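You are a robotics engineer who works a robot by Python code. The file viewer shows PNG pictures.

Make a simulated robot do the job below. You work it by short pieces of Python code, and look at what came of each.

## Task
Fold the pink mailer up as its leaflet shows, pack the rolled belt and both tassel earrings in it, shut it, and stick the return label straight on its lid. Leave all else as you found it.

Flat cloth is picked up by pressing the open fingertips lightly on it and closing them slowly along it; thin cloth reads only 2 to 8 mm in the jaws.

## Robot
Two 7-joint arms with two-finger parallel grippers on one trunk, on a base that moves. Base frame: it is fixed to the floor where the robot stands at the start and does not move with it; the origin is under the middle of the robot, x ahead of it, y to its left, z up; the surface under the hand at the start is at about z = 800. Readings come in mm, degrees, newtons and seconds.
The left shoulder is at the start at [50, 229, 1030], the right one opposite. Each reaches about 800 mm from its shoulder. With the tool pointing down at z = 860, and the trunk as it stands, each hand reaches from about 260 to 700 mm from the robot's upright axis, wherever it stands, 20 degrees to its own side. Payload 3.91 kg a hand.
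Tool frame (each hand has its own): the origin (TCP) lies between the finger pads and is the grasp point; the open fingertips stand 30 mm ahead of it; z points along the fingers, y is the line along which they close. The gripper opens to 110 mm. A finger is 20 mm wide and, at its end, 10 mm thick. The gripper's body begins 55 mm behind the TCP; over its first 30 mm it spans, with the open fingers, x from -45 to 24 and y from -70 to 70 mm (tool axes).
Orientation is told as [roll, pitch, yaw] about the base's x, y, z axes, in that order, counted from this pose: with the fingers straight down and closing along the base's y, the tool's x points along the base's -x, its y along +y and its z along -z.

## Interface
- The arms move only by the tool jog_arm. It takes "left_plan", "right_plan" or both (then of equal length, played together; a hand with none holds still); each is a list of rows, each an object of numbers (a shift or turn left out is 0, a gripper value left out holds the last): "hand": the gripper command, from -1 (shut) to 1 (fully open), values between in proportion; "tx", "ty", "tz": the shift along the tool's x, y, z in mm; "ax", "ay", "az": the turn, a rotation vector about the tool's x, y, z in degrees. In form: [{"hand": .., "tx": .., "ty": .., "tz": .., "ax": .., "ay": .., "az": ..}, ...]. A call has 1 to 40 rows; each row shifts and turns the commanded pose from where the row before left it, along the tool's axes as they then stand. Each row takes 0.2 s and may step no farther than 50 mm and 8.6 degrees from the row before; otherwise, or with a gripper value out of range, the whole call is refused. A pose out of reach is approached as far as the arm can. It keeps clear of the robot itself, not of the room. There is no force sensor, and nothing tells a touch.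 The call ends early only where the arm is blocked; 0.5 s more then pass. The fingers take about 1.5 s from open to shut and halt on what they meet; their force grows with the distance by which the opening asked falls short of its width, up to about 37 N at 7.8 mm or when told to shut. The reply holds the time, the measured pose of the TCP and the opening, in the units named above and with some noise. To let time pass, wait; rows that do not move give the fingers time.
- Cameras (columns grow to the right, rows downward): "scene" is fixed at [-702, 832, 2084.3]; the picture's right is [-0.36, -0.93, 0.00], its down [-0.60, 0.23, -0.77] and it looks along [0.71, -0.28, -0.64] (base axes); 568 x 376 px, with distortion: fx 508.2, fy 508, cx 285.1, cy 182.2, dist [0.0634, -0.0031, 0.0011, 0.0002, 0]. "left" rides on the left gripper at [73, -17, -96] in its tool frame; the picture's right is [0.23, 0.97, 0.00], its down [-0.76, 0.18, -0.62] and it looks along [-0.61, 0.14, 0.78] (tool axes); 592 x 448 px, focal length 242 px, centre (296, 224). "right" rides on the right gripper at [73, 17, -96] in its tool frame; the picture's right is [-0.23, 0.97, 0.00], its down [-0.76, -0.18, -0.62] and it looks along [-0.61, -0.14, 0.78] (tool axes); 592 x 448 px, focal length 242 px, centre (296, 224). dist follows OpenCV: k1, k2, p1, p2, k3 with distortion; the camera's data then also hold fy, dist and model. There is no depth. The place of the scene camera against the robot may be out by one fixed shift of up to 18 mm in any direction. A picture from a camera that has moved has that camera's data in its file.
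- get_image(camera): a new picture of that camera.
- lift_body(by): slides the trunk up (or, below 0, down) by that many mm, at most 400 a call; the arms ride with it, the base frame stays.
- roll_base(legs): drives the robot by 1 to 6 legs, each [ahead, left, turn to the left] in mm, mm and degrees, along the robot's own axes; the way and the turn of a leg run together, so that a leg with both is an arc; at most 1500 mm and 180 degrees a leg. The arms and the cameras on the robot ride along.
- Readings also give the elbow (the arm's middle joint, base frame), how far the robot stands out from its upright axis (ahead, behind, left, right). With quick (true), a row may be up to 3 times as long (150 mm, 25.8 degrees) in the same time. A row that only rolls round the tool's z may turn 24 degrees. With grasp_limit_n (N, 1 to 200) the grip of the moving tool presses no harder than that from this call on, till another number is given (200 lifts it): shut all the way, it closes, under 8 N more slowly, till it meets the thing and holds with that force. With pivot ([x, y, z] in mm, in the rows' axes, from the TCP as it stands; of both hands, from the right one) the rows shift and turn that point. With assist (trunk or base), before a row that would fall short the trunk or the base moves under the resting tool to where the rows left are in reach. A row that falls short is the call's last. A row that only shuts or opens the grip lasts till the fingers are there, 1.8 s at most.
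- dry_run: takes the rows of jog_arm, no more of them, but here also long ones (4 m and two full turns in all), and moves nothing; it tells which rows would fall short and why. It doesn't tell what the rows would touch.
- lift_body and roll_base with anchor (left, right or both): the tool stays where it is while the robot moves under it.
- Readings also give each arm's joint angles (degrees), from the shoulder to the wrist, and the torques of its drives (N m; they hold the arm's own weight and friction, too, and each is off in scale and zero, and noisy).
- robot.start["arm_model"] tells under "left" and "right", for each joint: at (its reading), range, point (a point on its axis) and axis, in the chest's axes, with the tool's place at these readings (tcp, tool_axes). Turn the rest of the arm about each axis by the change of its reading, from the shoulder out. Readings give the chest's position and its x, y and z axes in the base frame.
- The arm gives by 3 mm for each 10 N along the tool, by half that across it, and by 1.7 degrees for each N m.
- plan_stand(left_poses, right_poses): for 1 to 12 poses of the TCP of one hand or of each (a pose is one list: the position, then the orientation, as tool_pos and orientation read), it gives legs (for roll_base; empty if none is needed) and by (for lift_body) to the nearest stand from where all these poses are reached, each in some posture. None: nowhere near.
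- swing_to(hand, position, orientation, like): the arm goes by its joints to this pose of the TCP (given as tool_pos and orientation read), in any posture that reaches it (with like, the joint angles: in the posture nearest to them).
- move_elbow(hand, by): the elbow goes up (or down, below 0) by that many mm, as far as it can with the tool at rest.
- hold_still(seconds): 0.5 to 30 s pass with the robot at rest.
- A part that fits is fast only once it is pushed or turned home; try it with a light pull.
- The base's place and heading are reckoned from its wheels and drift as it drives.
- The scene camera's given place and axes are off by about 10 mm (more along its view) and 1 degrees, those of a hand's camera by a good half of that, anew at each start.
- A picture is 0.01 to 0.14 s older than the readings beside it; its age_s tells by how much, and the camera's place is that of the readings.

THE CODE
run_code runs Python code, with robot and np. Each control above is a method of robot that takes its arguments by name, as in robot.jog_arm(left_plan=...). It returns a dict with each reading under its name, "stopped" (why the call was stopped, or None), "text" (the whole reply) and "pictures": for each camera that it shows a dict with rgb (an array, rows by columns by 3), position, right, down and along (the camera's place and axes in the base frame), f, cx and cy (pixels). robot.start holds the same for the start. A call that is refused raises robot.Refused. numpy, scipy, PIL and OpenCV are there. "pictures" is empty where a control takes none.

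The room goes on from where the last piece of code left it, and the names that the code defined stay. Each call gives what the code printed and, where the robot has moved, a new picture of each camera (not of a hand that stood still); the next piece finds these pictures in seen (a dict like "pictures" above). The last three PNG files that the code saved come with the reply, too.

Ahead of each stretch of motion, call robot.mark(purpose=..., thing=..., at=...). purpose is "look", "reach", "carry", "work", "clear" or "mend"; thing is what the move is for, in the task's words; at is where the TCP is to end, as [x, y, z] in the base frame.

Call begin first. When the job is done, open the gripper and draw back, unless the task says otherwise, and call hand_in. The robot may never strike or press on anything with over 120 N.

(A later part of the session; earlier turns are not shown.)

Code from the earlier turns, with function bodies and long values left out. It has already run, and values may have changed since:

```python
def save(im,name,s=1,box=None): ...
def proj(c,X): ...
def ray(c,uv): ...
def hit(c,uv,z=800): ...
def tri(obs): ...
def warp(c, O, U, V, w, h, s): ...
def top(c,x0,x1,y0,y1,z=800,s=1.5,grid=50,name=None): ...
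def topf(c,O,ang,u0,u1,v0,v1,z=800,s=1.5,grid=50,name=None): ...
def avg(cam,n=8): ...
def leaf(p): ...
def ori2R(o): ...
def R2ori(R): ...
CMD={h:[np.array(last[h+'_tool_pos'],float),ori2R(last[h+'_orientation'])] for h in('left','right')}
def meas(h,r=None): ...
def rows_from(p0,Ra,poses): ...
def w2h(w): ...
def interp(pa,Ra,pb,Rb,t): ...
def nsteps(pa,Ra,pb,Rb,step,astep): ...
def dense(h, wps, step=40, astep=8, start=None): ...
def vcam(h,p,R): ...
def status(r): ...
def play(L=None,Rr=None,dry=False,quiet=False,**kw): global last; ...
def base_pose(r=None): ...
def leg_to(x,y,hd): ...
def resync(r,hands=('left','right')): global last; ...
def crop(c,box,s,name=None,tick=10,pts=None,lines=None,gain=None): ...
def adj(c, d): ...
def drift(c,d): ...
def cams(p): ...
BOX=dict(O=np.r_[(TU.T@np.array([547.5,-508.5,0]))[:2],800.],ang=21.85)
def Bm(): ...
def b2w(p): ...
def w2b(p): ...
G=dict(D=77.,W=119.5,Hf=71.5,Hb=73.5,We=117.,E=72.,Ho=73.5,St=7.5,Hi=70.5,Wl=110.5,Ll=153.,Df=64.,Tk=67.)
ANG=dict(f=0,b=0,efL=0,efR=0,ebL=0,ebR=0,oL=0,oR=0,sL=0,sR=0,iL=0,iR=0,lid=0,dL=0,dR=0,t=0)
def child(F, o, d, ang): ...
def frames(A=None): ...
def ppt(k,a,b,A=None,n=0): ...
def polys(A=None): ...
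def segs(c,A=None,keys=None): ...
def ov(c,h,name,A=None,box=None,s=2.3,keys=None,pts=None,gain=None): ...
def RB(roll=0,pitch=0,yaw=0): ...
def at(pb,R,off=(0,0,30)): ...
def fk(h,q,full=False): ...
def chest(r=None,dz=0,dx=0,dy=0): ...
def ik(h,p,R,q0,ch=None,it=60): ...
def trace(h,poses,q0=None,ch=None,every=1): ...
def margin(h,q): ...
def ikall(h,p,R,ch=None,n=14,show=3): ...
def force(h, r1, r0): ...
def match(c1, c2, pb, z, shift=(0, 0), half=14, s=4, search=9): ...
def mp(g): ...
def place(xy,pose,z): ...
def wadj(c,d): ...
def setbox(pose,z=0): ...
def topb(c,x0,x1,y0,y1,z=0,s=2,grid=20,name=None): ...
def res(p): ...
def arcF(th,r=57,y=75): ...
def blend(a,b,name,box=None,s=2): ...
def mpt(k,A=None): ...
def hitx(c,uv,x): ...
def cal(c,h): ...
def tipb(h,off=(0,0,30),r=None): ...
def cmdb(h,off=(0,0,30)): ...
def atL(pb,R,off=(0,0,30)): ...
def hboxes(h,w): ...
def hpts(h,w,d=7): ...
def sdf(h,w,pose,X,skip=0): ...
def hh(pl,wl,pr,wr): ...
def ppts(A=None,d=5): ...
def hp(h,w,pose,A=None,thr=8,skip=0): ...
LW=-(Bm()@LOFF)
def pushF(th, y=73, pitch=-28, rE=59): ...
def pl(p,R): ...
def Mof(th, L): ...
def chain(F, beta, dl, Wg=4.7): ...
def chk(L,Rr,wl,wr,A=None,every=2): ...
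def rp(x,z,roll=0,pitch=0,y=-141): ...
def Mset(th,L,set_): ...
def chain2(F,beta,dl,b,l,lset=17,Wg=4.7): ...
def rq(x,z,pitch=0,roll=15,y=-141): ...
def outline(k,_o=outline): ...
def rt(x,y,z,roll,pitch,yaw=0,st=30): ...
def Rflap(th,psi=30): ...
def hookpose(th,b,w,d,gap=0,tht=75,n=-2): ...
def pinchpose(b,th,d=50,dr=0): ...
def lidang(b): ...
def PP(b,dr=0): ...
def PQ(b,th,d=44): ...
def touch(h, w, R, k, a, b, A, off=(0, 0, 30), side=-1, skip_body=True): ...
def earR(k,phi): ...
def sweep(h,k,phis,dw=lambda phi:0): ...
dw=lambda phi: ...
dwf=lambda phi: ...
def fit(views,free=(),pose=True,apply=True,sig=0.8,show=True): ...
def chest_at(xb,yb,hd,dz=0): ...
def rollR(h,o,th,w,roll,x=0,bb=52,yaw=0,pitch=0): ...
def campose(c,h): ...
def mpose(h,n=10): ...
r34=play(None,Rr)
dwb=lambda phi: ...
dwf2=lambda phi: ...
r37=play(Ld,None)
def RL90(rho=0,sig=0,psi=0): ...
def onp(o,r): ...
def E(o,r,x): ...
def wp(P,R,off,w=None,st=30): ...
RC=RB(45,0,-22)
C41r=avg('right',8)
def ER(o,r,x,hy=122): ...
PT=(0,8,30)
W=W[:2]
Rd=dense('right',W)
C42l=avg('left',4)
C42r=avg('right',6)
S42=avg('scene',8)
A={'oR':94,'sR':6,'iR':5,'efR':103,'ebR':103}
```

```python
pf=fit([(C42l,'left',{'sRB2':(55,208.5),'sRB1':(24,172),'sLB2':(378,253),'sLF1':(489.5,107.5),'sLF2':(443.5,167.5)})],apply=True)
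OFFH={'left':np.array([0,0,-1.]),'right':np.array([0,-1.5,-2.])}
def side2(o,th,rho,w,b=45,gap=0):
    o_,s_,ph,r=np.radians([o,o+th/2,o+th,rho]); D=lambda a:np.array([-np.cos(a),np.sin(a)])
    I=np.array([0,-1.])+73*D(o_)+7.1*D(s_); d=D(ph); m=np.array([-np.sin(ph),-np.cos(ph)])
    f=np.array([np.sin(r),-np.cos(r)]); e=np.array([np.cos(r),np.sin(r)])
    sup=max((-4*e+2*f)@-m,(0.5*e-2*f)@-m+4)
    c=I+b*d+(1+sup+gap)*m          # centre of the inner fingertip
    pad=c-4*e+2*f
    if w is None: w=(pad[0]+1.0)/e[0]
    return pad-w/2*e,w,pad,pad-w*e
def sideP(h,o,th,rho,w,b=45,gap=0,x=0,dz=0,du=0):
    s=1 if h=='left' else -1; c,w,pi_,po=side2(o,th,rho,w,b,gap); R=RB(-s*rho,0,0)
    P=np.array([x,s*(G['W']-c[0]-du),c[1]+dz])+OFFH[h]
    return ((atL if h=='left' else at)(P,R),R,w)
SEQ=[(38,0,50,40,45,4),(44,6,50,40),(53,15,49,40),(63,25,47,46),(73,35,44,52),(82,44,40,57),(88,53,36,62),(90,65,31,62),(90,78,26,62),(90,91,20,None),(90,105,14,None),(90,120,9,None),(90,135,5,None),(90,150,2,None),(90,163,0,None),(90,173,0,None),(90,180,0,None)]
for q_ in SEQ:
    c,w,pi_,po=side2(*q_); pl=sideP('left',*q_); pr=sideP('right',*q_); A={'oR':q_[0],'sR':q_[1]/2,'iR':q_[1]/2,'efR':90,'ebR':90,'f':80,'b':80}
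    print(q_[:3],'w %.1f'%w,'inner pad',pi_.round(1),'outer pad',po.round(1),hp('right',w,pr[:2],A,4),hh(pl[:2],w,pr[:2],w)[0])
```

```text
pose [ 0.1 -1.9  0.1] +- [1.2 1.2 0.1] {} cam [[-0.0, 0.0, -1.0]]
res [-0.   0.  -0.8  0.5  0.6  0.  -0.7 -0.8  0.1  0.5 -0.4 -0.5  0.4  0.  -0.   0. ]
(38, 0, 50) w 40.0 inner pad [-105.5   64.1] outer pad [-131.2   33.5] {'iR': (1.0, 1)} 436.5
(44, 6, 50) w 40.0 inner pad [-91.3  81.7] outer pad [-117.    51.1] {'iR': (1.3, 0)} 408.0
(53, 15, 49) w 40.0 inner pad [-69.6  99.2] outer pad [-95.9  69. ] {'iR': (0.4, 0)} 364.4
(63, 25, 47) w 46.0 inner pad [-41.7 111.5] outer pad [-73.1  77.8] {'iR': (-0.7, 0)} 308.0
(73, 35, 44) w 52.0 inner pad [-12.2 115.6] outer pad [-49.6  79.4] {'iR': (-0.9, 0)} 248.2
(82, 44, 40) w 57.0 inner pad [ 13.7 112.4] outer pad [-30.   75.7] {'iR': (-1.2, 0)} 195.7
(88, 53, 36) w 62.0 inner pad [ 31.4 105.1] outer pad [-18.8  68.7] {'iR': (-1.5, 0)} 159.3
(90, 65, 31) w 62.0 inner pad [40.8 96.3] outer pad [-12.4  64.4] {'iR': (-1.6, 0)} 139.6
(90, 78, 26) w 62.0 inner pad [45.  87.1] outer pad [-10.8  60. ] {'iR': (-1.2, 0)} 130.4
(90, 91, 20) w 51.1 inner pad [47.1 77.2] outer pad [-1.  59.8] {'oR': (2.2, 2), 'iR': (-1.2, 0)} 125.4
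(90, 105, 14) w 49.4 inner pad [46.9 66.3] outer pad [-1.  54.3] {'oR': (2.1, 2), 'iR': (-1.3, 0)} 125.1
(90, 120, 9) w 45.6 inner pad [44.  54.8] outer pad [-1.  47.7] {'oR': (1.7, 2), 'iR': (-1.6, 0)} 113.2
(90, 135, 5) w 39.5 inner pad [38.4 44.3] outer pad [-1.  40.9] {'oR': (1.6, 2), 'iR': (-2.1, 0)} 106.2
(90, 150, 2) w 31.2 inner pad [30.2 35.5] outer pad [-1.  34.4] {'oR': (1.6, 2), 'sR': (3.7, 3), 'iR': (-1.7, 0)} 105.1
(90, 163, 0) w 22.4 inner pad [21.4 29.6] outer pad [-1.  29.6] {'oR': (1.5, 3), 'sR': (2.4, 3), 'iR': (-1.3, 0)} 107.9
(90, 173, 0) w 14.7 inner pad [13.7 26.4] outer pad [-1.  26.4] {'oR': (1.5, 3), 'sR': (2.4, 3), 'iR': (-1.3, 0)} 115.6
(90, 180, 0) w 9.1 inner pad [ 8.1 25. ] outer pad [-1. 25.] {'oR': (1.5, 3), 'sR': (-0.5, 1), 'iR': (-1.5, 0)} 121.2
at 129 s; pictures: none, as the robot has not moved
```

```python
SEQ=[(37,0,50,40,45,5),(44,6,50,40),(53,15,49,40),(63,25,47,46),(73,35,44,52),(82,44,40,56),(88,53,36,59),(90,65,31,59),(90,78,26,55),(90,91,20,None),(90,105,14,None),(90,120,9,None),(90,135,5,None),(90,150,2,None),(90,163,0,None),(90,173,0,None),(90,180,0,None)]
W=[]
for o,r,x,rho in[(80,87,-11,45),(64,87,-10,46),(50,88,-8,47),(38,92,-6,48),(32,104,-3,50)]:
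    R=RB(rho,0,-2*(o>45)); W.append((at(ER(o,r,x,120),R,PT),R,None,35))
pr=sideP('right',34,0,50,40,45,5); W.append((pr[0],pr[1],40,12))
Rd=dense('right',W)
pl=sideP('left',37,0,50,40,45,5); PI=(0,-24,30)
Lw=[wp([0,42,50],RB(-2,-9,0),(0,0,30),110,30),wp([0,70,118],RB(-12,-7,0),(0,0,30),40,40),wp([0,170,140],RB(-32,-3,0),PI,40,40),wp([0,250,122],RB(-46,0,0),PI,40,40),wp([0,258,90],RB(-50,0,0),PI,40,32),(pl[0],pl[1],40,22)]
Ld=[(CMD['left'][0],CMD['left'][1],None)]*5+dense('left',Lw)
A={'oL':41,'sL':0,'iL':0,'efL':67,'ebL':70,'oR':36,'sR':0,'iR':0,'efR':67,'ebR':70}
for i,w in enumerate(Ld): print(i,w2b(w[0]+LW+w[1]@PI).round(),hp('left',110 if i<9 else 70 if i<11 else 40,w[:2],A,12))
for i,w in enumerate(Rd): print(i,w2b(w[0]+w[1]@[0,0,30]).round(),hp('right',0 if i<5 else 40,w[:2],A,12))
full=lambda h:[(*sideP(h,*q_)[:2],w2h(sideP(h,*q_)[2])) for q_ in SEQ]
o=play(Ld+full('left'),Rd+[Rd[-1]]*(len(Ld)-len(Rd))+full('right'),dry=True)
```

```text
0 [-4. 18. -6.] {'base': (-5.0, 2), 'table': np.float64(-6.0)}
1 [-4. 18. -6.] {'base': (-5.0, 2), 'table': np.float64(-6.0)}
2 [-4. 18. -6.] {'base': (-5.0, 2), 'table': np.float64(-6.0)}
3 [-4. 18. -6.] {'base': (-5.0, 2), 'table': np.float64(-6.0)}
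4 [-4. 18. -6.] {'base': (-5.0, 2), 'table': np.float64(-6.0)}
5 [-2. 18. 22.] {}
6 [-0. 18. 51.] {}
7 [-0. 32. 87.] {}
8 [ -1.  47. 123.] {}
9 [ -1.  77. 127.] {}
10 [ -0. 108. 131.] {}
11 [ -0. 139. 136.] {}
12 [  0. 170. 140.] {}
13 [ -0. 196. 134.] {'iL': (7.6, 0)}
14 [ -0. 223. 128.] {}
15 [ -0. 250. 122.] {}
16 [ -0. 254. 106.] {}
17 [  0. 258.  90.] {}
18 [  0. 241.  77.] {}
19 [  0. 223.  64.] {'iL': (10.3, 3)}
0 [ -11. -141.   78.] {'efR': (10.3, 2), 'iR': (10.3, 4)}
1 [ -10. -164.   70.] {}
2 [  -8. -182.   60.] {'sR': (7.6, 2), 'iR': (1.1, 3)}
3 [  -6. -198.   49.] {'iR': (-5.0, 0)}
4 [  -3. -213.   47.] {'iR': (-0.4, 1)}
5 [  -2. -223.   44.] {'iR': (-4.7, 0)}
6 [  -1. -233.   41.] {'iR': (-3.1, 1)}
7 [   0. -243.   38.] {'iR': (5.5, 1)}
left every row is in reach
right every row is in reach
at 129 s; pictures: scene
```

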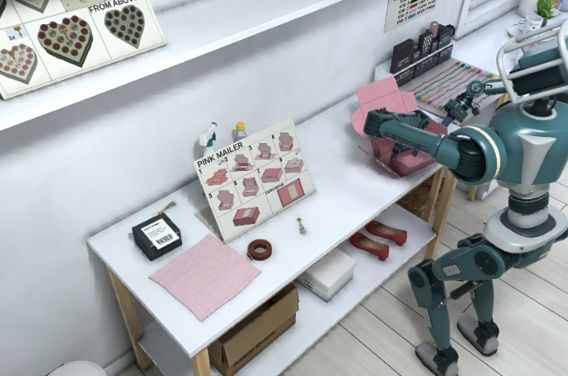

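```python
Lw[2]=wp([0,170,150],RB(-30,-3,0),PI,40,42); Lw[3]=wp([0,252,132],RB(-44,0,0),PI,40,42); Lw[4]=wp([0,260,92],RB(-50,0,0),PI,40,32)
Ld=[(CMD['left'][0],CMD['left'][1],None)]*6+dense('left',Lw)
robot.mark(purpose='reach',thing='both side walls of the mailer',at=Ld[-1][0].tolist())
r43=play(Ld,Rd)
C43l=avg('left',6); C43r=avg('right',6); S43=avg('scene',8); ANG.update(A)
print(campose(C43l,'left')[0]-CMD['left'][0],campose(C43r,'right')[0]-CMD['right'][0])
ov(C43l,'left','l.png'); ov(C43r,'right','r.png'); crop(S43,(330,70,480,200),7,'s.png')
```

```text
left pos [593.3 -20.3 866.9] ori [-50.1, 0.0, 12.9] w 39.6 | err [0.7 0.6 0.9] [-0.1 -0.  -0.2] q [73, 69, -96, 90, 140, -57, -3]
right pos [ 712.3 -536.2  864. ] ori [49.7, -0.1, 13.4] w 40.1 | err [-0.4  1.5  2.9] [-0.3 -0.2  0.3] q [40, 56, -47, 84, -66, 75, -172]
t 134.0 stopped None chest [211.1, -374.9, 1147.8]
[-0.02445787 -0.19653833  0.12341775] [ 0.13269168 -0.76776901  2.85918143]
at 134 s; pictures: scene, right, left, l.png, r.png, s.png
```

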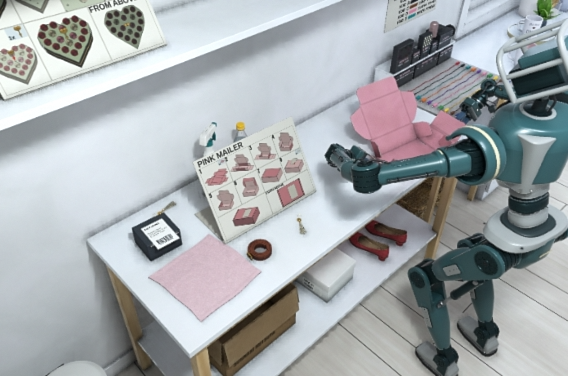

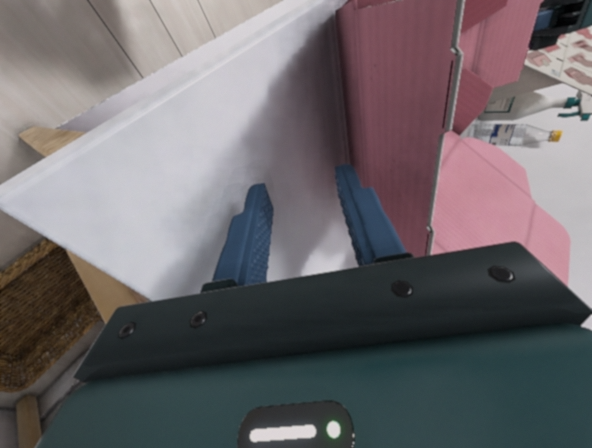

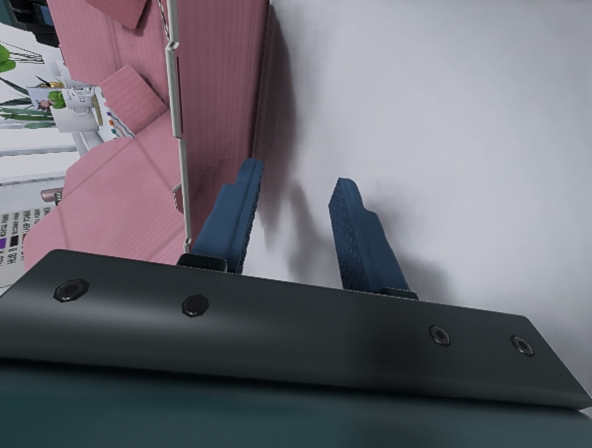

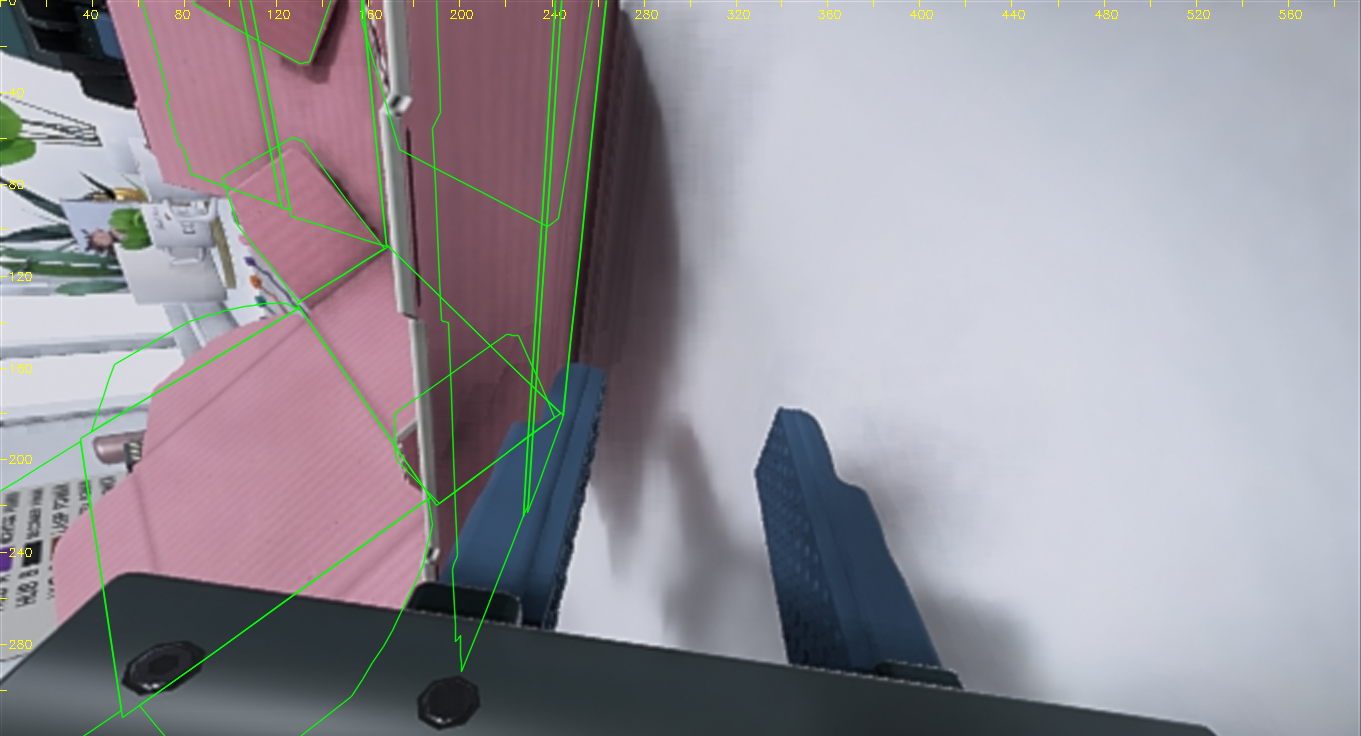

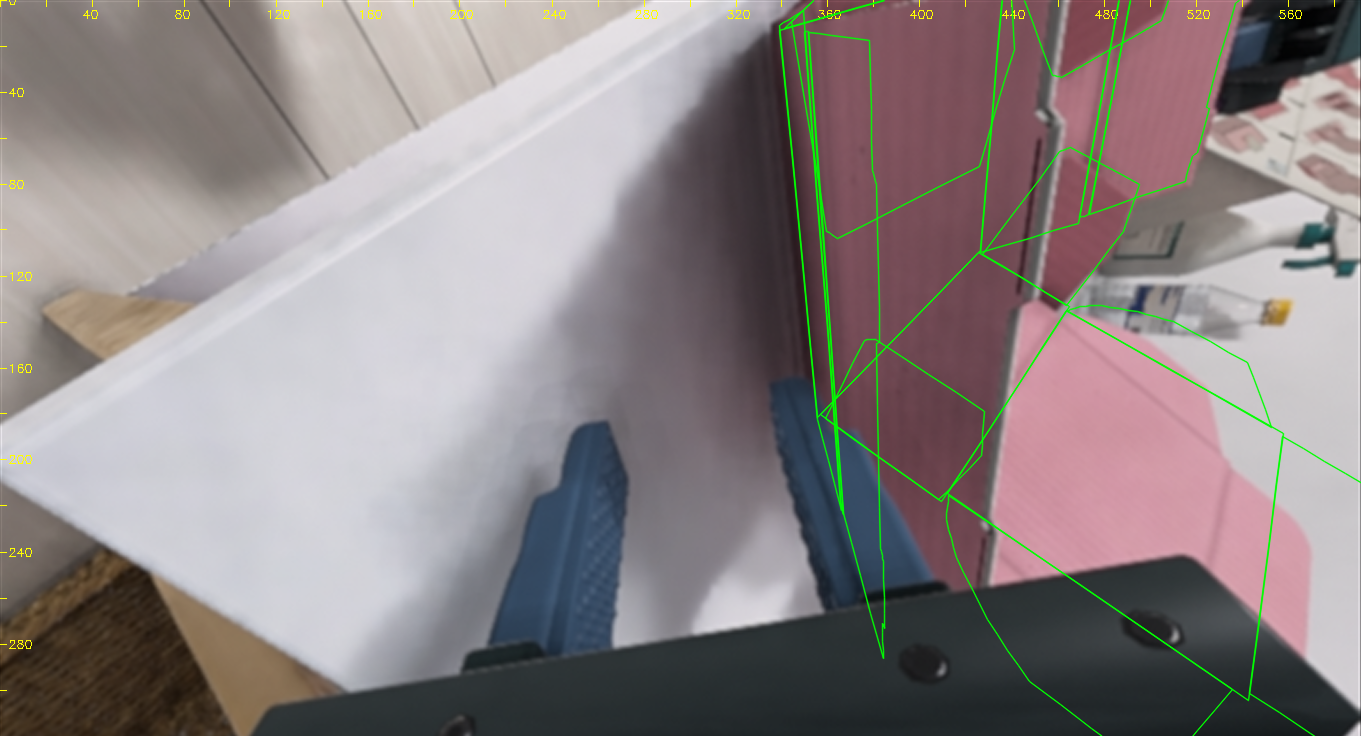

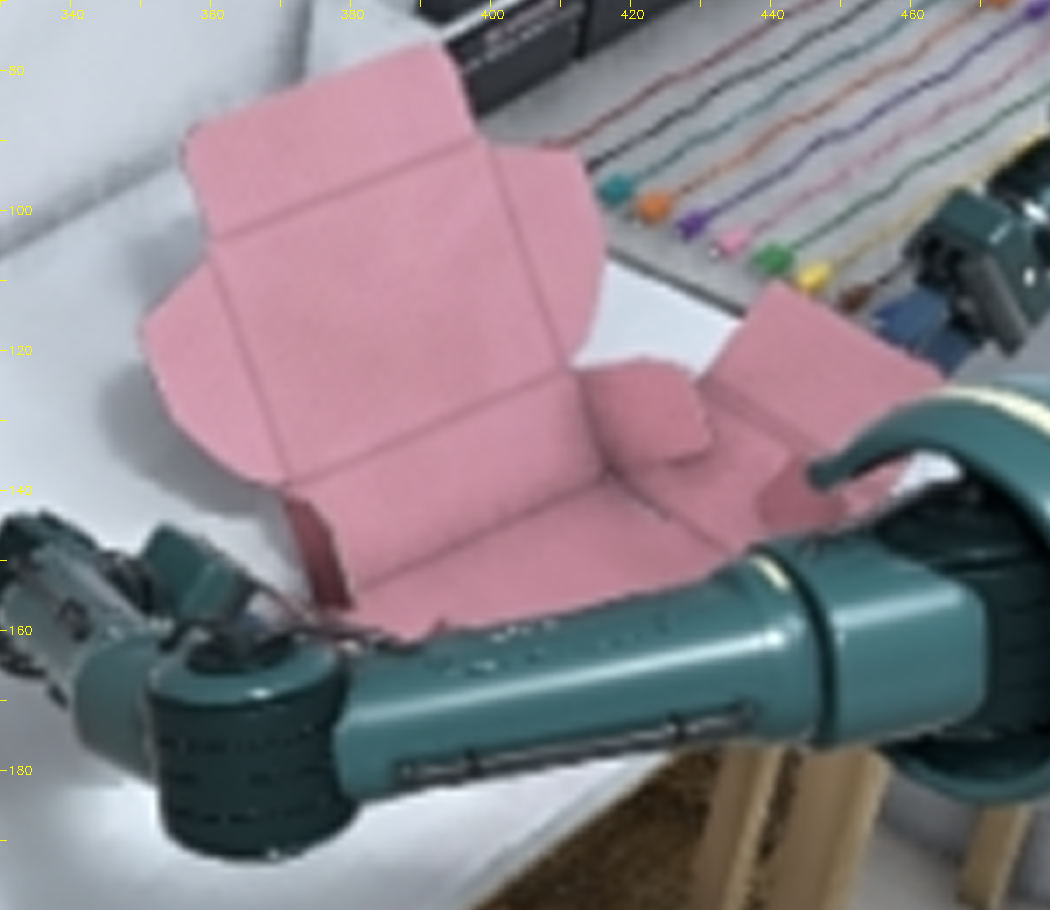

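```python
ANG.update(oL=35,sL=6,iL=6,oR=30,sR=12,iR=12)
pf=fit([(C43l,'left',{('iL',-26,69.7,0):(174,137),('iL',26,69.7,0):(183.5,241),('iL',-54,69.7,0):(171,45),'bBR':(169,108),('ebR',54.2,72):(99,82),('ebR',7,72):(127,65),('b',-115.7,71.7):(132,134),('iR',69.6,69.7):(72,79),('efR',7,72):(131,28),('lid',-109,147.5):(63,203),('line',('oL',-76,73,-2),('oL',76,73,-2)):[(254,60),(247,150)]}),
 (C43r,'right',{('iR',-26,69.7,0):(447,132),('iR',26,69.7,0):(430,227),('iR',-54,69.7,0):(456,50),('iL',69.6,69.7):(517,79),('ebL',54.2,72):(493,81),('lid',109,147.5):(534,201),('line',('oR',-76,73,-2),('oR',76,73,-2)):[(342,30),(350,140)]})],free=('oL','iL','oR','iR','b','lid','ebR','ebL'),apply=False)
print(ANG)
```

```text
pose [ 0.1 -0.6  0.1] +- [1.1 2.8 0.1] {'oL': '37.2+-0.7', 'iL': '8.5+-1.4', 'oR': '34.3+-1.1', 'iR': '13.6+-1.7', 'b': '56.5+-0.7', 'lid': '-8.6+-1.3', 'ebR': '58.5+-2.7', 'ebL': '60.8+-7.2'} cam [[-0.9, -2.2, 0.5], [0.9, 2.2, -0.5]]
res [-0.3 -1.9  0.5  2.1  0.2  1.3 -2.7 -4.1  0.1 -0.3 -0.9  0.3  0.   0.9 -0.9 -1.5  0.2 -1.7  0.4  0.2  1.2 -2.5  1.2  0.7 -1.3  0.3  1.9 -0.4 -3.  -0.6  1.6
 -0.4 -0.1  0.4  2.8  0.2  1.2  2.3 -0.7  0.2 -0.7  2.1  0.  -0.   0.   0.   0.   0.1  0.  -0.  -0.2 -0.2 -0.2]
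{'f': np.float64(69.11427271427), 'b': np.float64(58.366524876985636), 'efL': 67, 'efR': 67, 'ebL': 70, 'ebR': 70, 'oL': 35, 'oR': 30, 'sL': 6, 'sR': 12, 'iL': 6, 'iR': 12, 'lid': np.float64(1.3812076931687634), 'dL': 0, 'dR': 0, 't': 0}
at 134 s; pictures: none, as the robot has not moved
```

```python
OFFH={'left':np.array([0,1.0,-0.5]),'right':np.array([0,-1.5,-2.])}
def seq1(o0,t0):
    out=[]
    for k,rho,w in[(0.02,50,40),(0.14,50,40),(0.3,49,40),(0.48,47,46),(0.66,44,52),(0.84,40,56),(1,36,59)]:
        out.append((o0+(88-o0)*k,t0+(56-t0)*k,rho,w))
    return out+[(90,67,31,59),(90,79,26,55),(90,91,20,None),(90,102,15,None),(90,112,11,None),(90,121,9,None)]
mk=lambda h,S:[(*sideP(h,*q_)[:2],w2h(sideP(h,*q_)[2])) for q_ in S]
Ld=mk('left',seq1(37,14)); Rd=mk('right',seq1(34,25))
for a,b in zip(Ld,Rd): print(w2b(a[0]+LW+a[1]@[0,0,30]).round(),w2b(b[0]+b[1]@[0,0,30]).round(),round((a[2]+1)*55,1))
robot.mark(purpose='work',thing='raise both side walls and roll the inner walls over',at=Rd[-1][0].tolist())
r44=play(Ld,Rd); print(r44['text'][-300:])
C44l=avg('left',6); C44r=avg('right',6); S44=avg('scene',8)
ANG.update(oL=90,oR=90,sL=60,iL=61,sR=60,iR=61,efL=90,efR=90,ebL=90,ebR=90,f=78,b=78)
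ov(C44l,'left','l.png'); ov(C44r,'right','r.png'); crop(S44,(330,60,480,190),7,'s.png')
```

```text
[ -0. 227.  62.] [   0. -224.   61.] 40.0
[  0. 214.  74.] [   0. -211.   73.] 40.0
[ -0. 194.  87.] [  -0. -192.   85.] 40.0
[ -0. 172.  94.] [   0. -171.   91.] 46.0
[  0. 150.  95.] [  -0. -149.   92.] 52.0
[  0. 128.  92.] [  -0. -128.   90.] 56.0
[ -0. 110.  85.] [  -0. -111.   84.] 59.0
[  0. 103.  79.] [   0. -104.   78.] 59.0
[-0. 99. 74.] [ -0. -99.  72.] 55.0
[-0. 96. 68.] [ -0. -97.  66.] 51.1
[ 0. 96. 62.] [  0. -97.  60.] 49.8
[ 0. 97. 56.] [  0. -97.  54.] 47.8
[-0. 98. 50.] [ -0. -99.  49.] 45.3
left pos [ 630.5 -179.6  905.8] ori [-11.7, -0.9, 13.2] w 46.8 | err [ 1.9 -4.  24.5] [-2.4 -1.5  0.1] q [99, 37, -112, 103, 98, -61, 65]
right pos [ 670.7 -371.3  906.3] ori [12.1, -1.4, 13.3] w 47.1 | err [-5.   7.4 24.7] [ 3.3 -0.7  0.3] q [66, 32, -70, 99, -104, 89, -120]
t 137.0 stopped None chest [206.4, -376.5, 1148.5]
 a turn about the tool's z of: [300.0, -50.0]
trunk travel left (down, up): [-370.0, 133.0]
robot x, y, heading: [210.1, -375.7, 10.5]
stands out: [500.0, 295.0, 470.0, 443.0]
chest position: [206.4, -376.5, 1148.5]
chest axes: [[0.983, 0.1834, 0.0061], [-0.1834, 0.983, 0.0], [-0.006, -0.0011, 1.0]]
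at 137 s; pictures: scene, right, left, l.png, r.png, s.png
```

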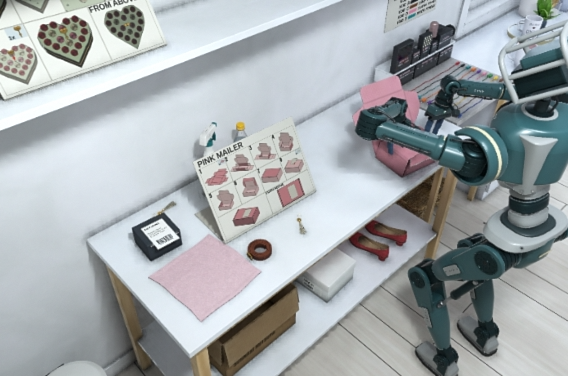

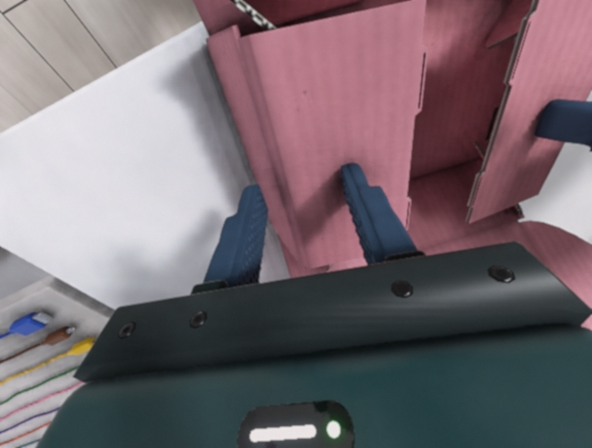

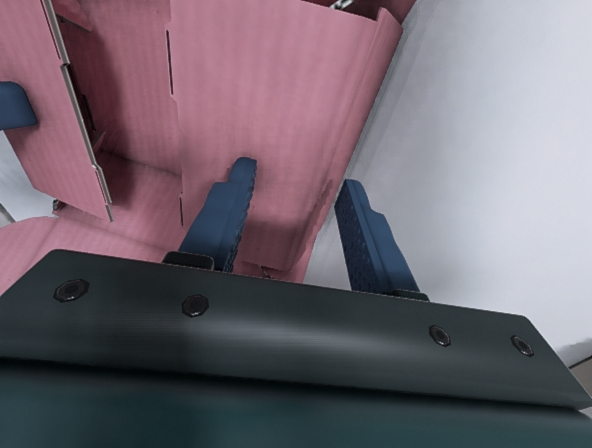

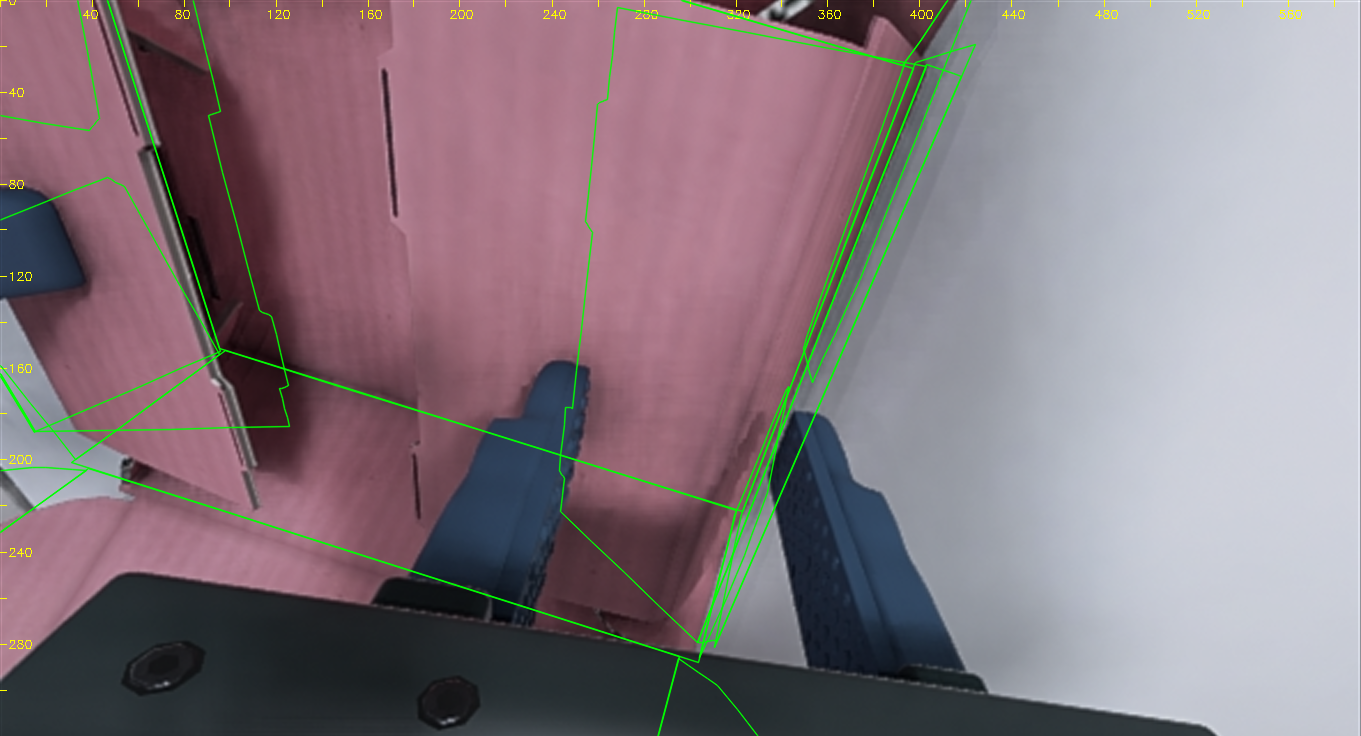

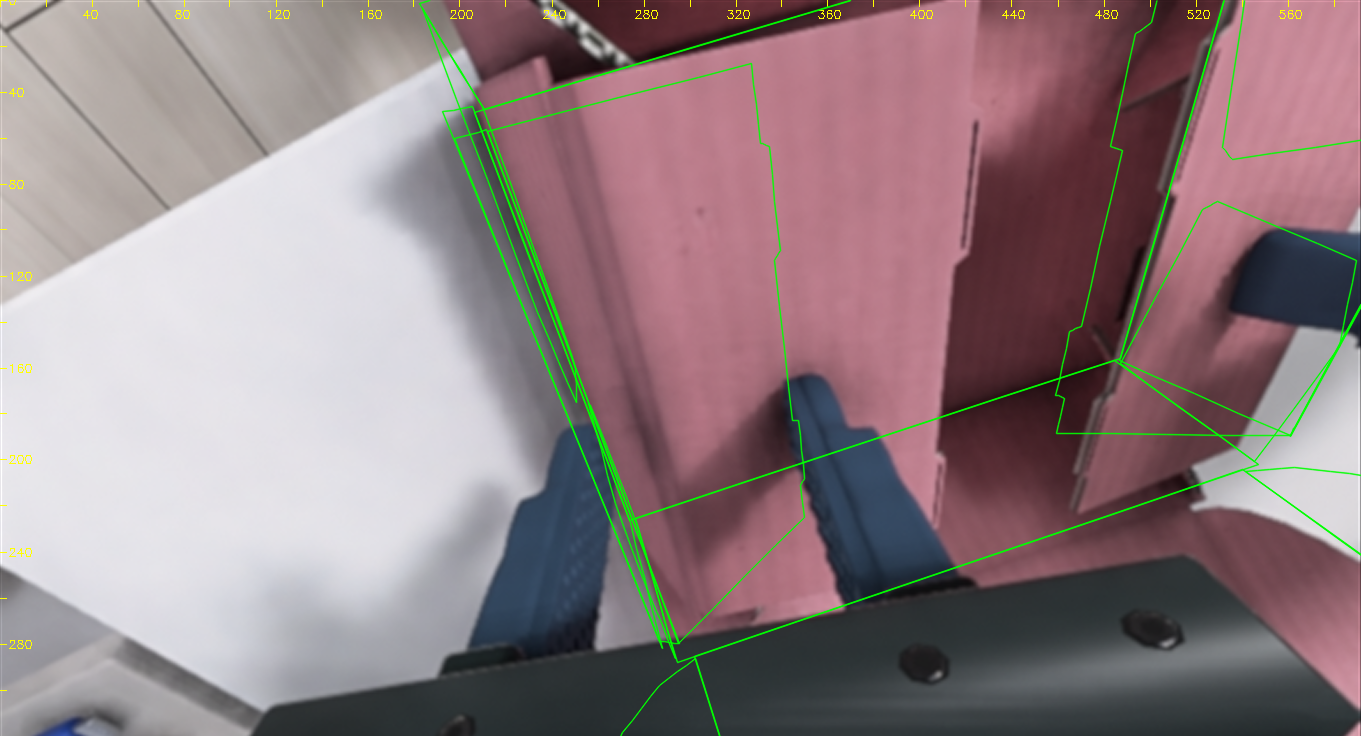

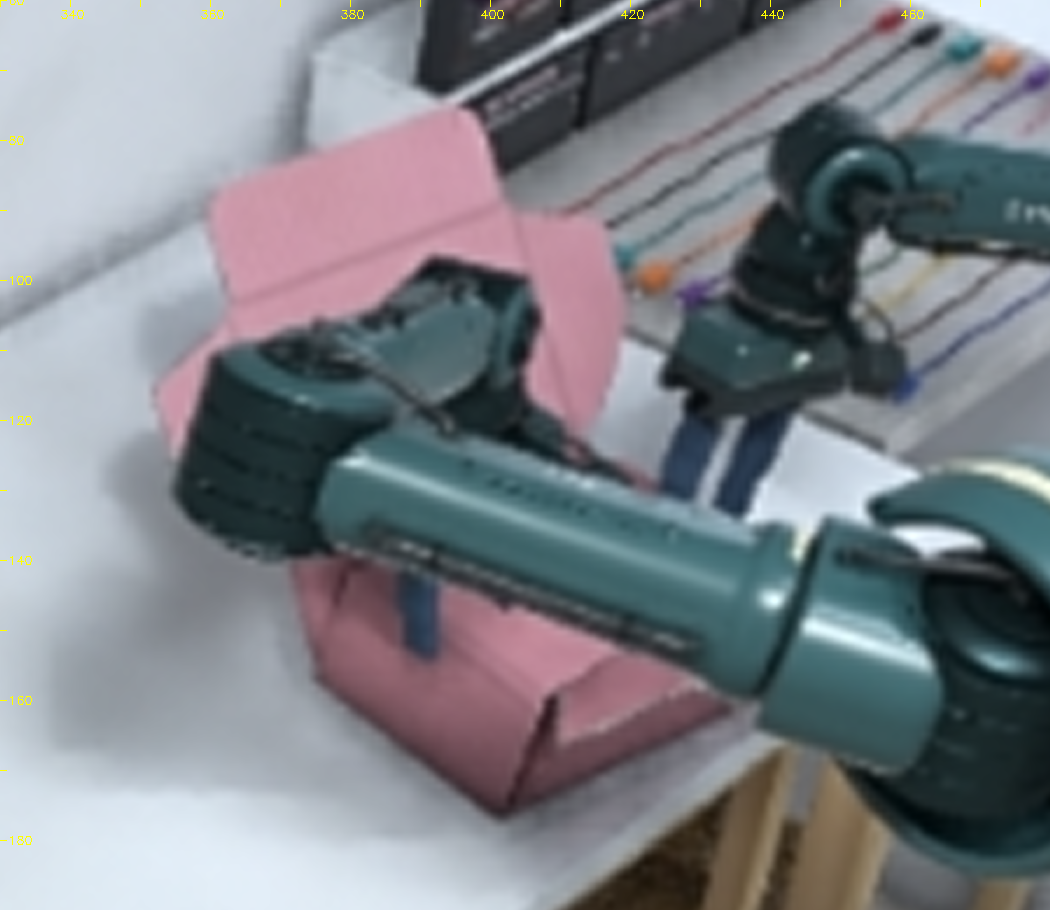

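```python
print(r44['left_joint torques'],r44['right_joint torques'])
print(force('left',r44,r37),force('right',r44,r34))
ANG.update(oL=98,oR=98,sL=40,iL=40,sR=40,iR=40,f=72,b=65,efR=118,efL=118,ebR=115,ebL=115)
crop(C44r,(180,0,592,280),3.2,'r.png',gain=1.5); crop(C44l,(0,0,430,290),3.1,'l.png',gain=1.5)
```

```text
[-3.58, 0.45, -8.53, -0.63, -1.63, -2.45, -0.08] [-2.58, 6.43, -8.34, -3.13, -1.89, 3.07, -0.19]
(array([  3.8,   4.7, -40.9]), array([-15.01,   0.58, -15.15,  -1.35,  -1.85,  -2.8 ,  -0.11])) (array([ -2.7,  -9. , -37. ]), array([-15.57,   6.39, -13.96,  -4.55,  -1.96,   3.56,  -0.21]))
at 137 s; pictures: r.png, l.png
```

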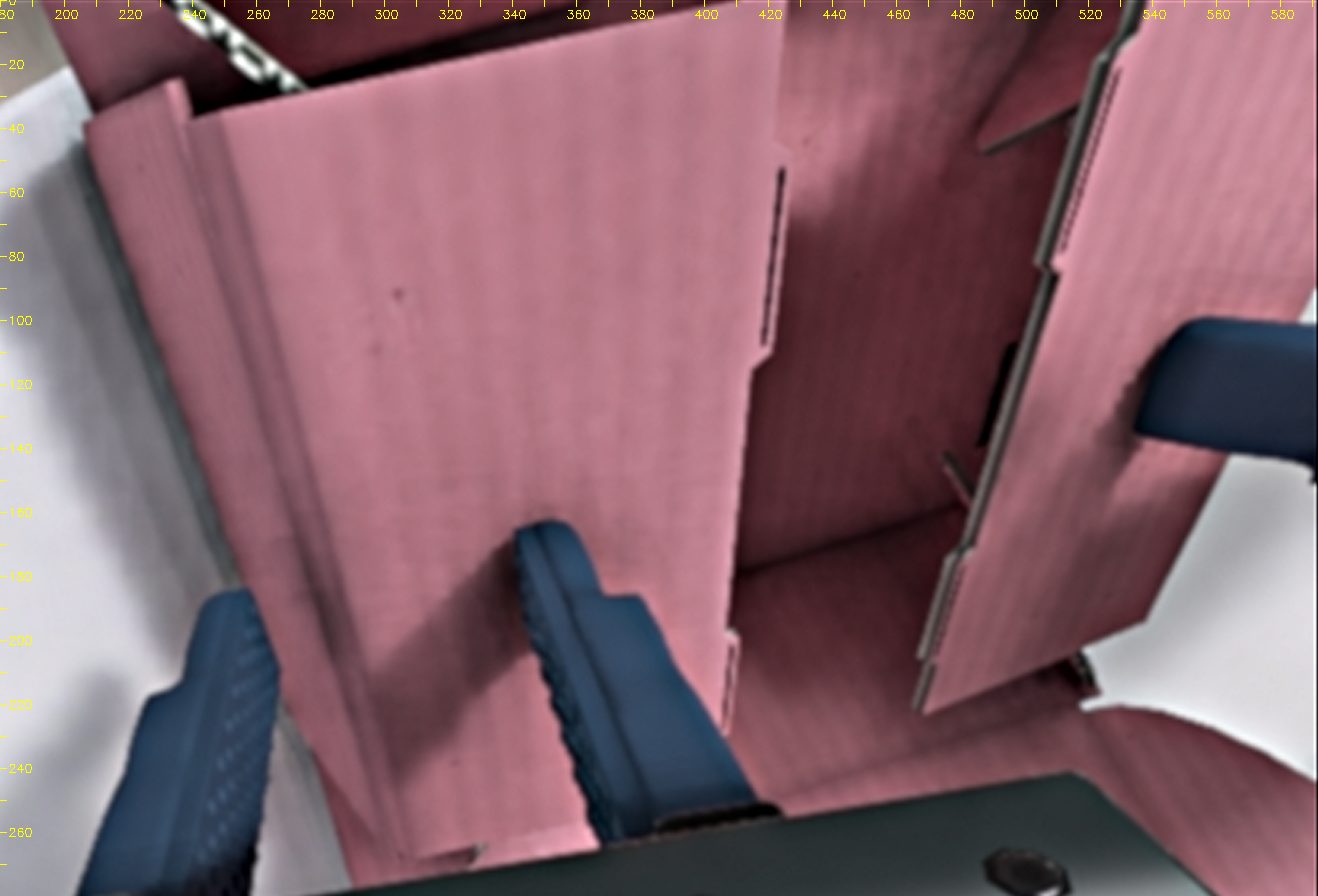

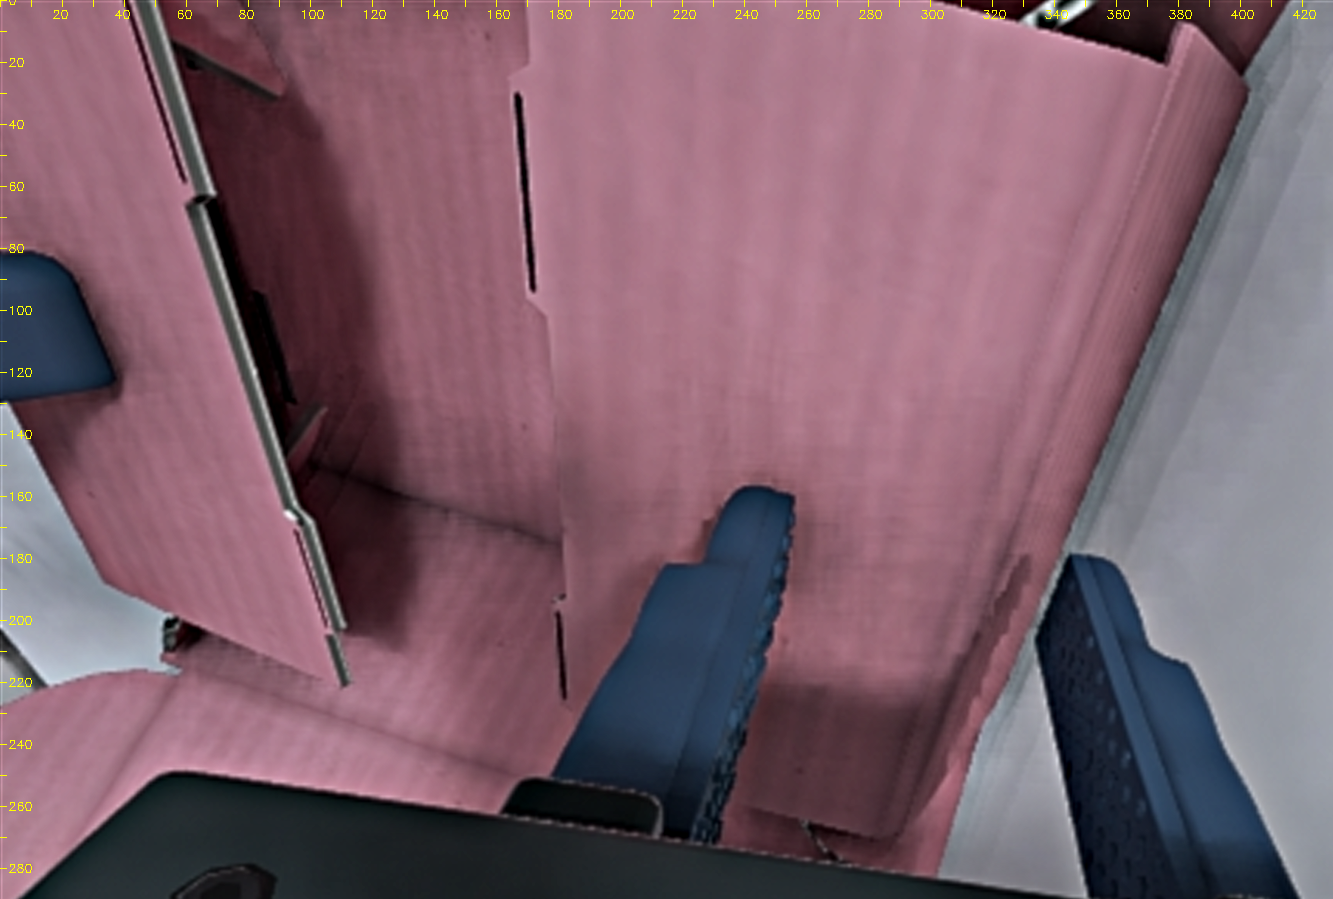

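```python
ANG.update(efR=125,efL=125,ebR=125,ebL=125)
pf=fit([(C44l,'left',{('oL',-76.7,0,-2):(403,29),('oL',-76.7,73,-1):(381,7),('iL',-26,69.7,-2):(176,102),('iL',26,69.7,-2):(182,191),('iL',-54,69.7,-2):(170,21),('iR',69.6,69.7,-2):(110,221),('iR',-26,69.7,-2):(61,66),('efR',7,72,-1):(90,30),('ebR',7,72,-1):(105,132),('b',-115.7,71.7):(53,212),'sRB1':(84,95),'sRB2':(93,130),('line',('efL',70,0,-1),('efL',66,49,-1)):[(333,8),(348,1)]}),
 (C44r,'right',{('oR',-76.7,0,-2):(206,39),('oR',-76.7,73,-1):(235,25),('iR',-26,69.7,-2):(414,116),('iR',26,69.7,-2):(409,196),('iR',-54,69.7,-2):(422,45),('iL',69.6,69.7,-2):(469,223),('iL',-26,69.7,-2):(510,84),('efL',7,72,-1):(487,47),('ebL',7,72,-1):(476,142),('b',115.7,71.7):(523,217),'sLB1':(496,108),'sLB2':(488,139),('line',('efR',70,0,-1),('efR',66,49,-1)):[(237,1),(272,26)]})],free=('oL','iL','oR','iR','b','f','ebR','ebL','efR','efL'),apply=True)
ov(C44l,'left','l.png'); ov(C44r,'right','r.png')
print(tipb('left',(0,-27,30)),tipb('right',(0,27,30)))
for k in('efL','ebL','efR','ebR'): print(k,[ppt(k,a,b).round().tolist() for a,b in[(66,49),(54.2,72),(7,72)]])
```

```text
pose [-1.4  1.3 -1. ] +- [0.9 1.3 0.1] {'oL': '103.9+-0.3', 'iL': '31.9+-0.6', 'oR': '102.3+-0.3', 'iR': '32.5+-0.8', 'b': '57.6+-0.8', 'f': '68.3+-0.4', 'ebR': '133.6+-0.7', 'ebL': '134.4+-0.7', 'efR': '134.6+-0.6', 'efL': '137.5+-0.6'} cam [[0.3, 1.0, 1.3], [-0.3, -1.0, 1.5]]
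res [ 0.1  0.9  1.1  0.2  0.4  1.3  1.2 -1.  -3.9 -0.1  1.3 -0.4  1.   2.1 -0.4 -0.  -3.2  0.7  1.2 -0.6  1.9 -1.1 -0.1 -0.3 -2.1  1.4 -1.2  0.1 -1.7 -0.1 -0.9
  1.3 -0.3  0.6 -1.7  1.9  2.9 -4.2 -1.3  1.8  1.1  0.2 -2.1 -1.   0.  -1.3  0.1  0.9  0.6  2.   2.3 -1.1 -0.  -2.  -1.8 -0.2  0.8 -0.3 -0.   0.  -0.   0.1
 -0.1  0.1 -0.1 -0.1 -0.1  0.1  0.2  0.2  0.2]
[ 1.70226766 64.66627516 80.31593083] [ -0.28992174 -63.49880057  79.24768048]
efL [[-69.0, 80.0, 74.0], [-50.0, 63.0, 68.0], [-33.0, 63.0, 25.0]]
ebL [[81.0, 81.0, 74.0], [61.0, 65.0, 73.0], [36.0, 65.0, 34.0]]
efR [[-67.0, -81.0, 74.0], [-48.0, -65.0, 69.0], [-30.0, -65.0, 25.0]]
ebR [[81.0, -82.0, 75.0], [60.0, -66.0, 74.0], [35.0, -66.0, 34.0]]
at 137 s; pictures: l.png, r.png
```

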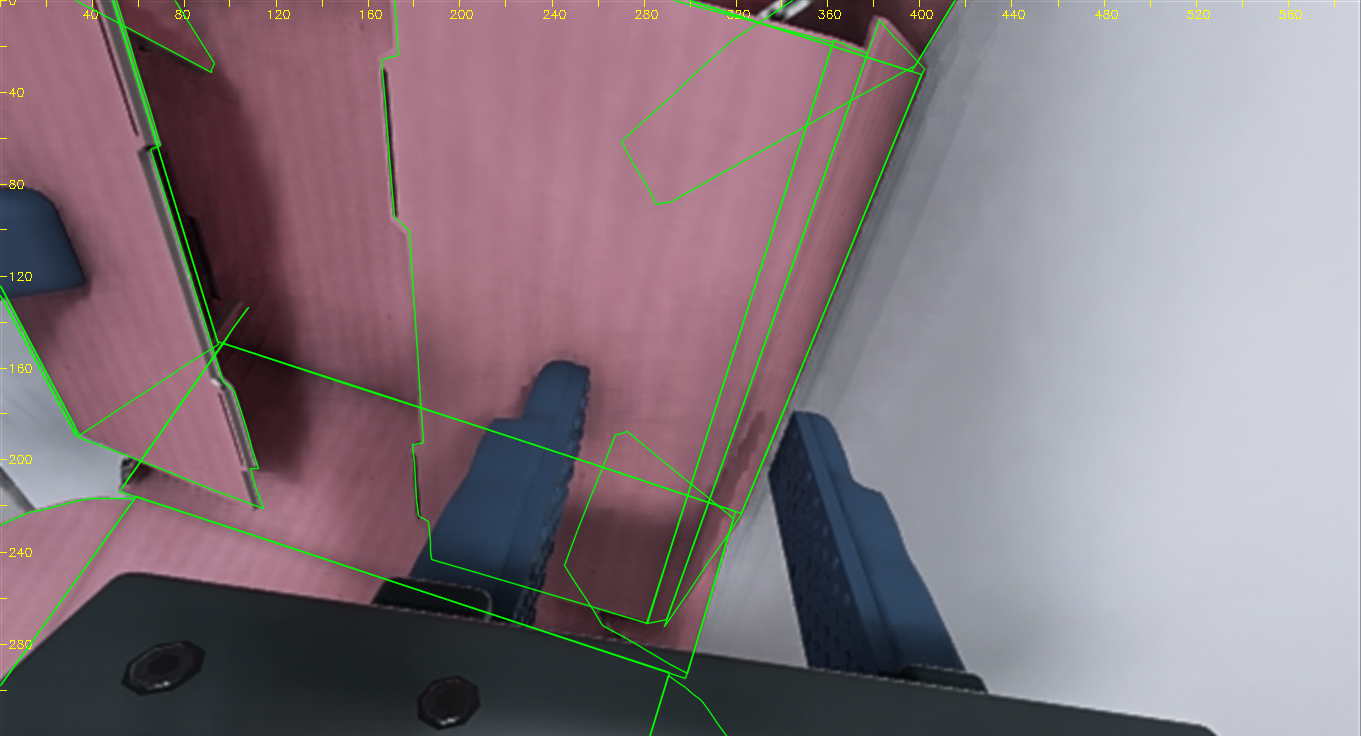

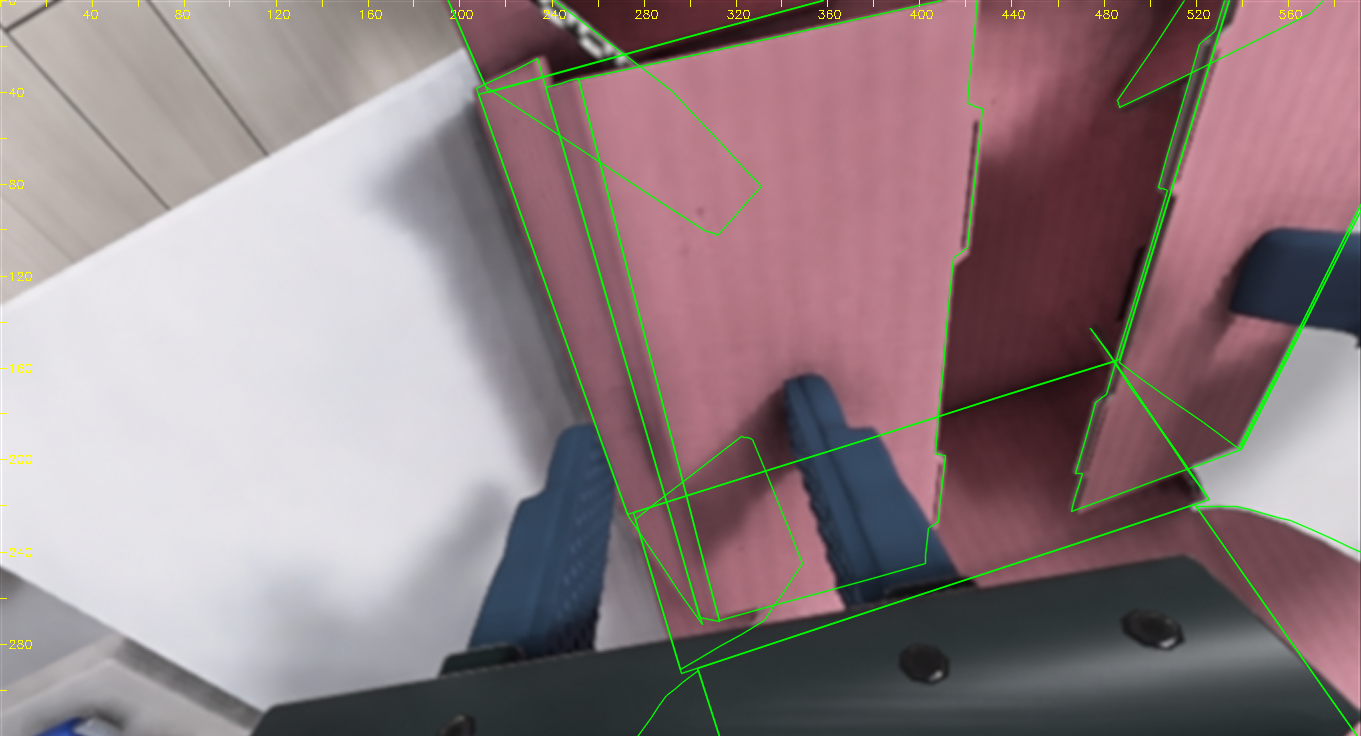

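```python
PRI=(0,27,30); PLI=(0,-27,30)
pR=w2b(campose(C44r,'right')[0]+campose(C44r,'right')[1]@PRI); pL=w2b(campose(C44l,'left')[0]+LW+campose(C44l,'left')[1]@PLI); print(pR,pL)
R10=RB(10,0,0); Rd=dense('right',[(at(pR+[0,0,-6],R10,PRI),R10,None,9)])
L10=RB(-10,0,0); W=[(atL(pL+[0,0,-1],L10,PLI),L10,None,12)]
for q_ in[(97,62,17,46,38),(88,55,23,46,38),(77,47,28,46,38),(65,39,32,46,38),(54,32,34,46,38),(45,27,34,46,38,4)]:
    p_=sideP('left',*q_); W.append((p_[0],p_[1],None,30))
Re=RL90(0,0,0); Rs=W[-1][1]; I_=lambda t:interp(np.zeros(3),Rs,np.zeros(3),Re,t)[1]
W+=[wp([0,222,135],I_(0.16),(0,0,30),None,40),wp([2,200,160],I_(0.36),(0,0,30),None,40),wp([5,145,150],I_(0.72),(0,0,30),110,40),wp([6,131,96],Re,(0,0,30),110,20)]
Ld=dense('left',W)
A={'oL':47,'sL':15,'iL':15,'efL':72,'ebL':72}
ww=46
for i,w in enumerate(Ld):
    if w[2] is not None and w[2]>0.9: ww=min(110,ww+15)
    print(i,w2b(w[0]+LW+w[1]@[0,0,30]).round(),ww,hp('left',ww,w[:2],A,12) if i>5 else '',hh(w[:2],ww,Rd[-1][:2],46)[0])
print(len(Rd)); o=play(Ld,Rd,dry=True)
```

```text
[  2.0547693  -64.37496852  78.65205921] [ 1.36342226 62.98562436 78.90635134]
0 [ 0. 94. 58.] 46  105.7
1 [ 1. 92. 65.] 46  103.5
2 [ 1. 90. 73.] 46  101.9
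3 [ 0. 97. 83.] 46  122.3
4 [ -0. 115.  91.] 46  143.4
5 [  0. 139.  96.] 46  169.1
6 [ -0. 153.  95.] 46 {'iL': (-3.1, 0)} 183.2
7 [  0. 167.  94.] 46 {'iL': (9.1, 0)} 197.4
8 [  0. 193.  85.] 46 {'iL': (-4.7, 3)} 224.8
9 [ -0. 216.  73.] 46 {'iL': (8.8, 2)} 248.0
10 [  0. 219. 104.] 46 {'iL': (3.5, 2)} 244.8
11 [  0. 222. 135.] 46 {} 243.6
12 [  1. 215. 143.] 46 {} 235.6
13 [  1. 207. 152.] 46 {} 228.2
14 [  2. 200. 160.] 46 {} 221.5
15 [  3. 189. 158.] 61 {} 205.9
16 [  4. 178. 156.] 76 {} 191.7
17 [  4. 167. 154.] 91 {'iL': (11.6, 0)} 174.7
18 [  5. 156. 152.] 106 {'iL': (8.9, 0)} 154.9
19 [  5. 145. 150.] 110 {} 136.4
20 [  5. 142. 136.] 110 {} 122.9
21 [  6. 138. 123.] 110 {} 112.2
22 [  6. 135. 109.] 110 {} 102.4
23 [  6. 131.  96.] 110 {} 93.0
3
left every row is in reach
right every row is in reach
at 137 s; pictures: scene
```

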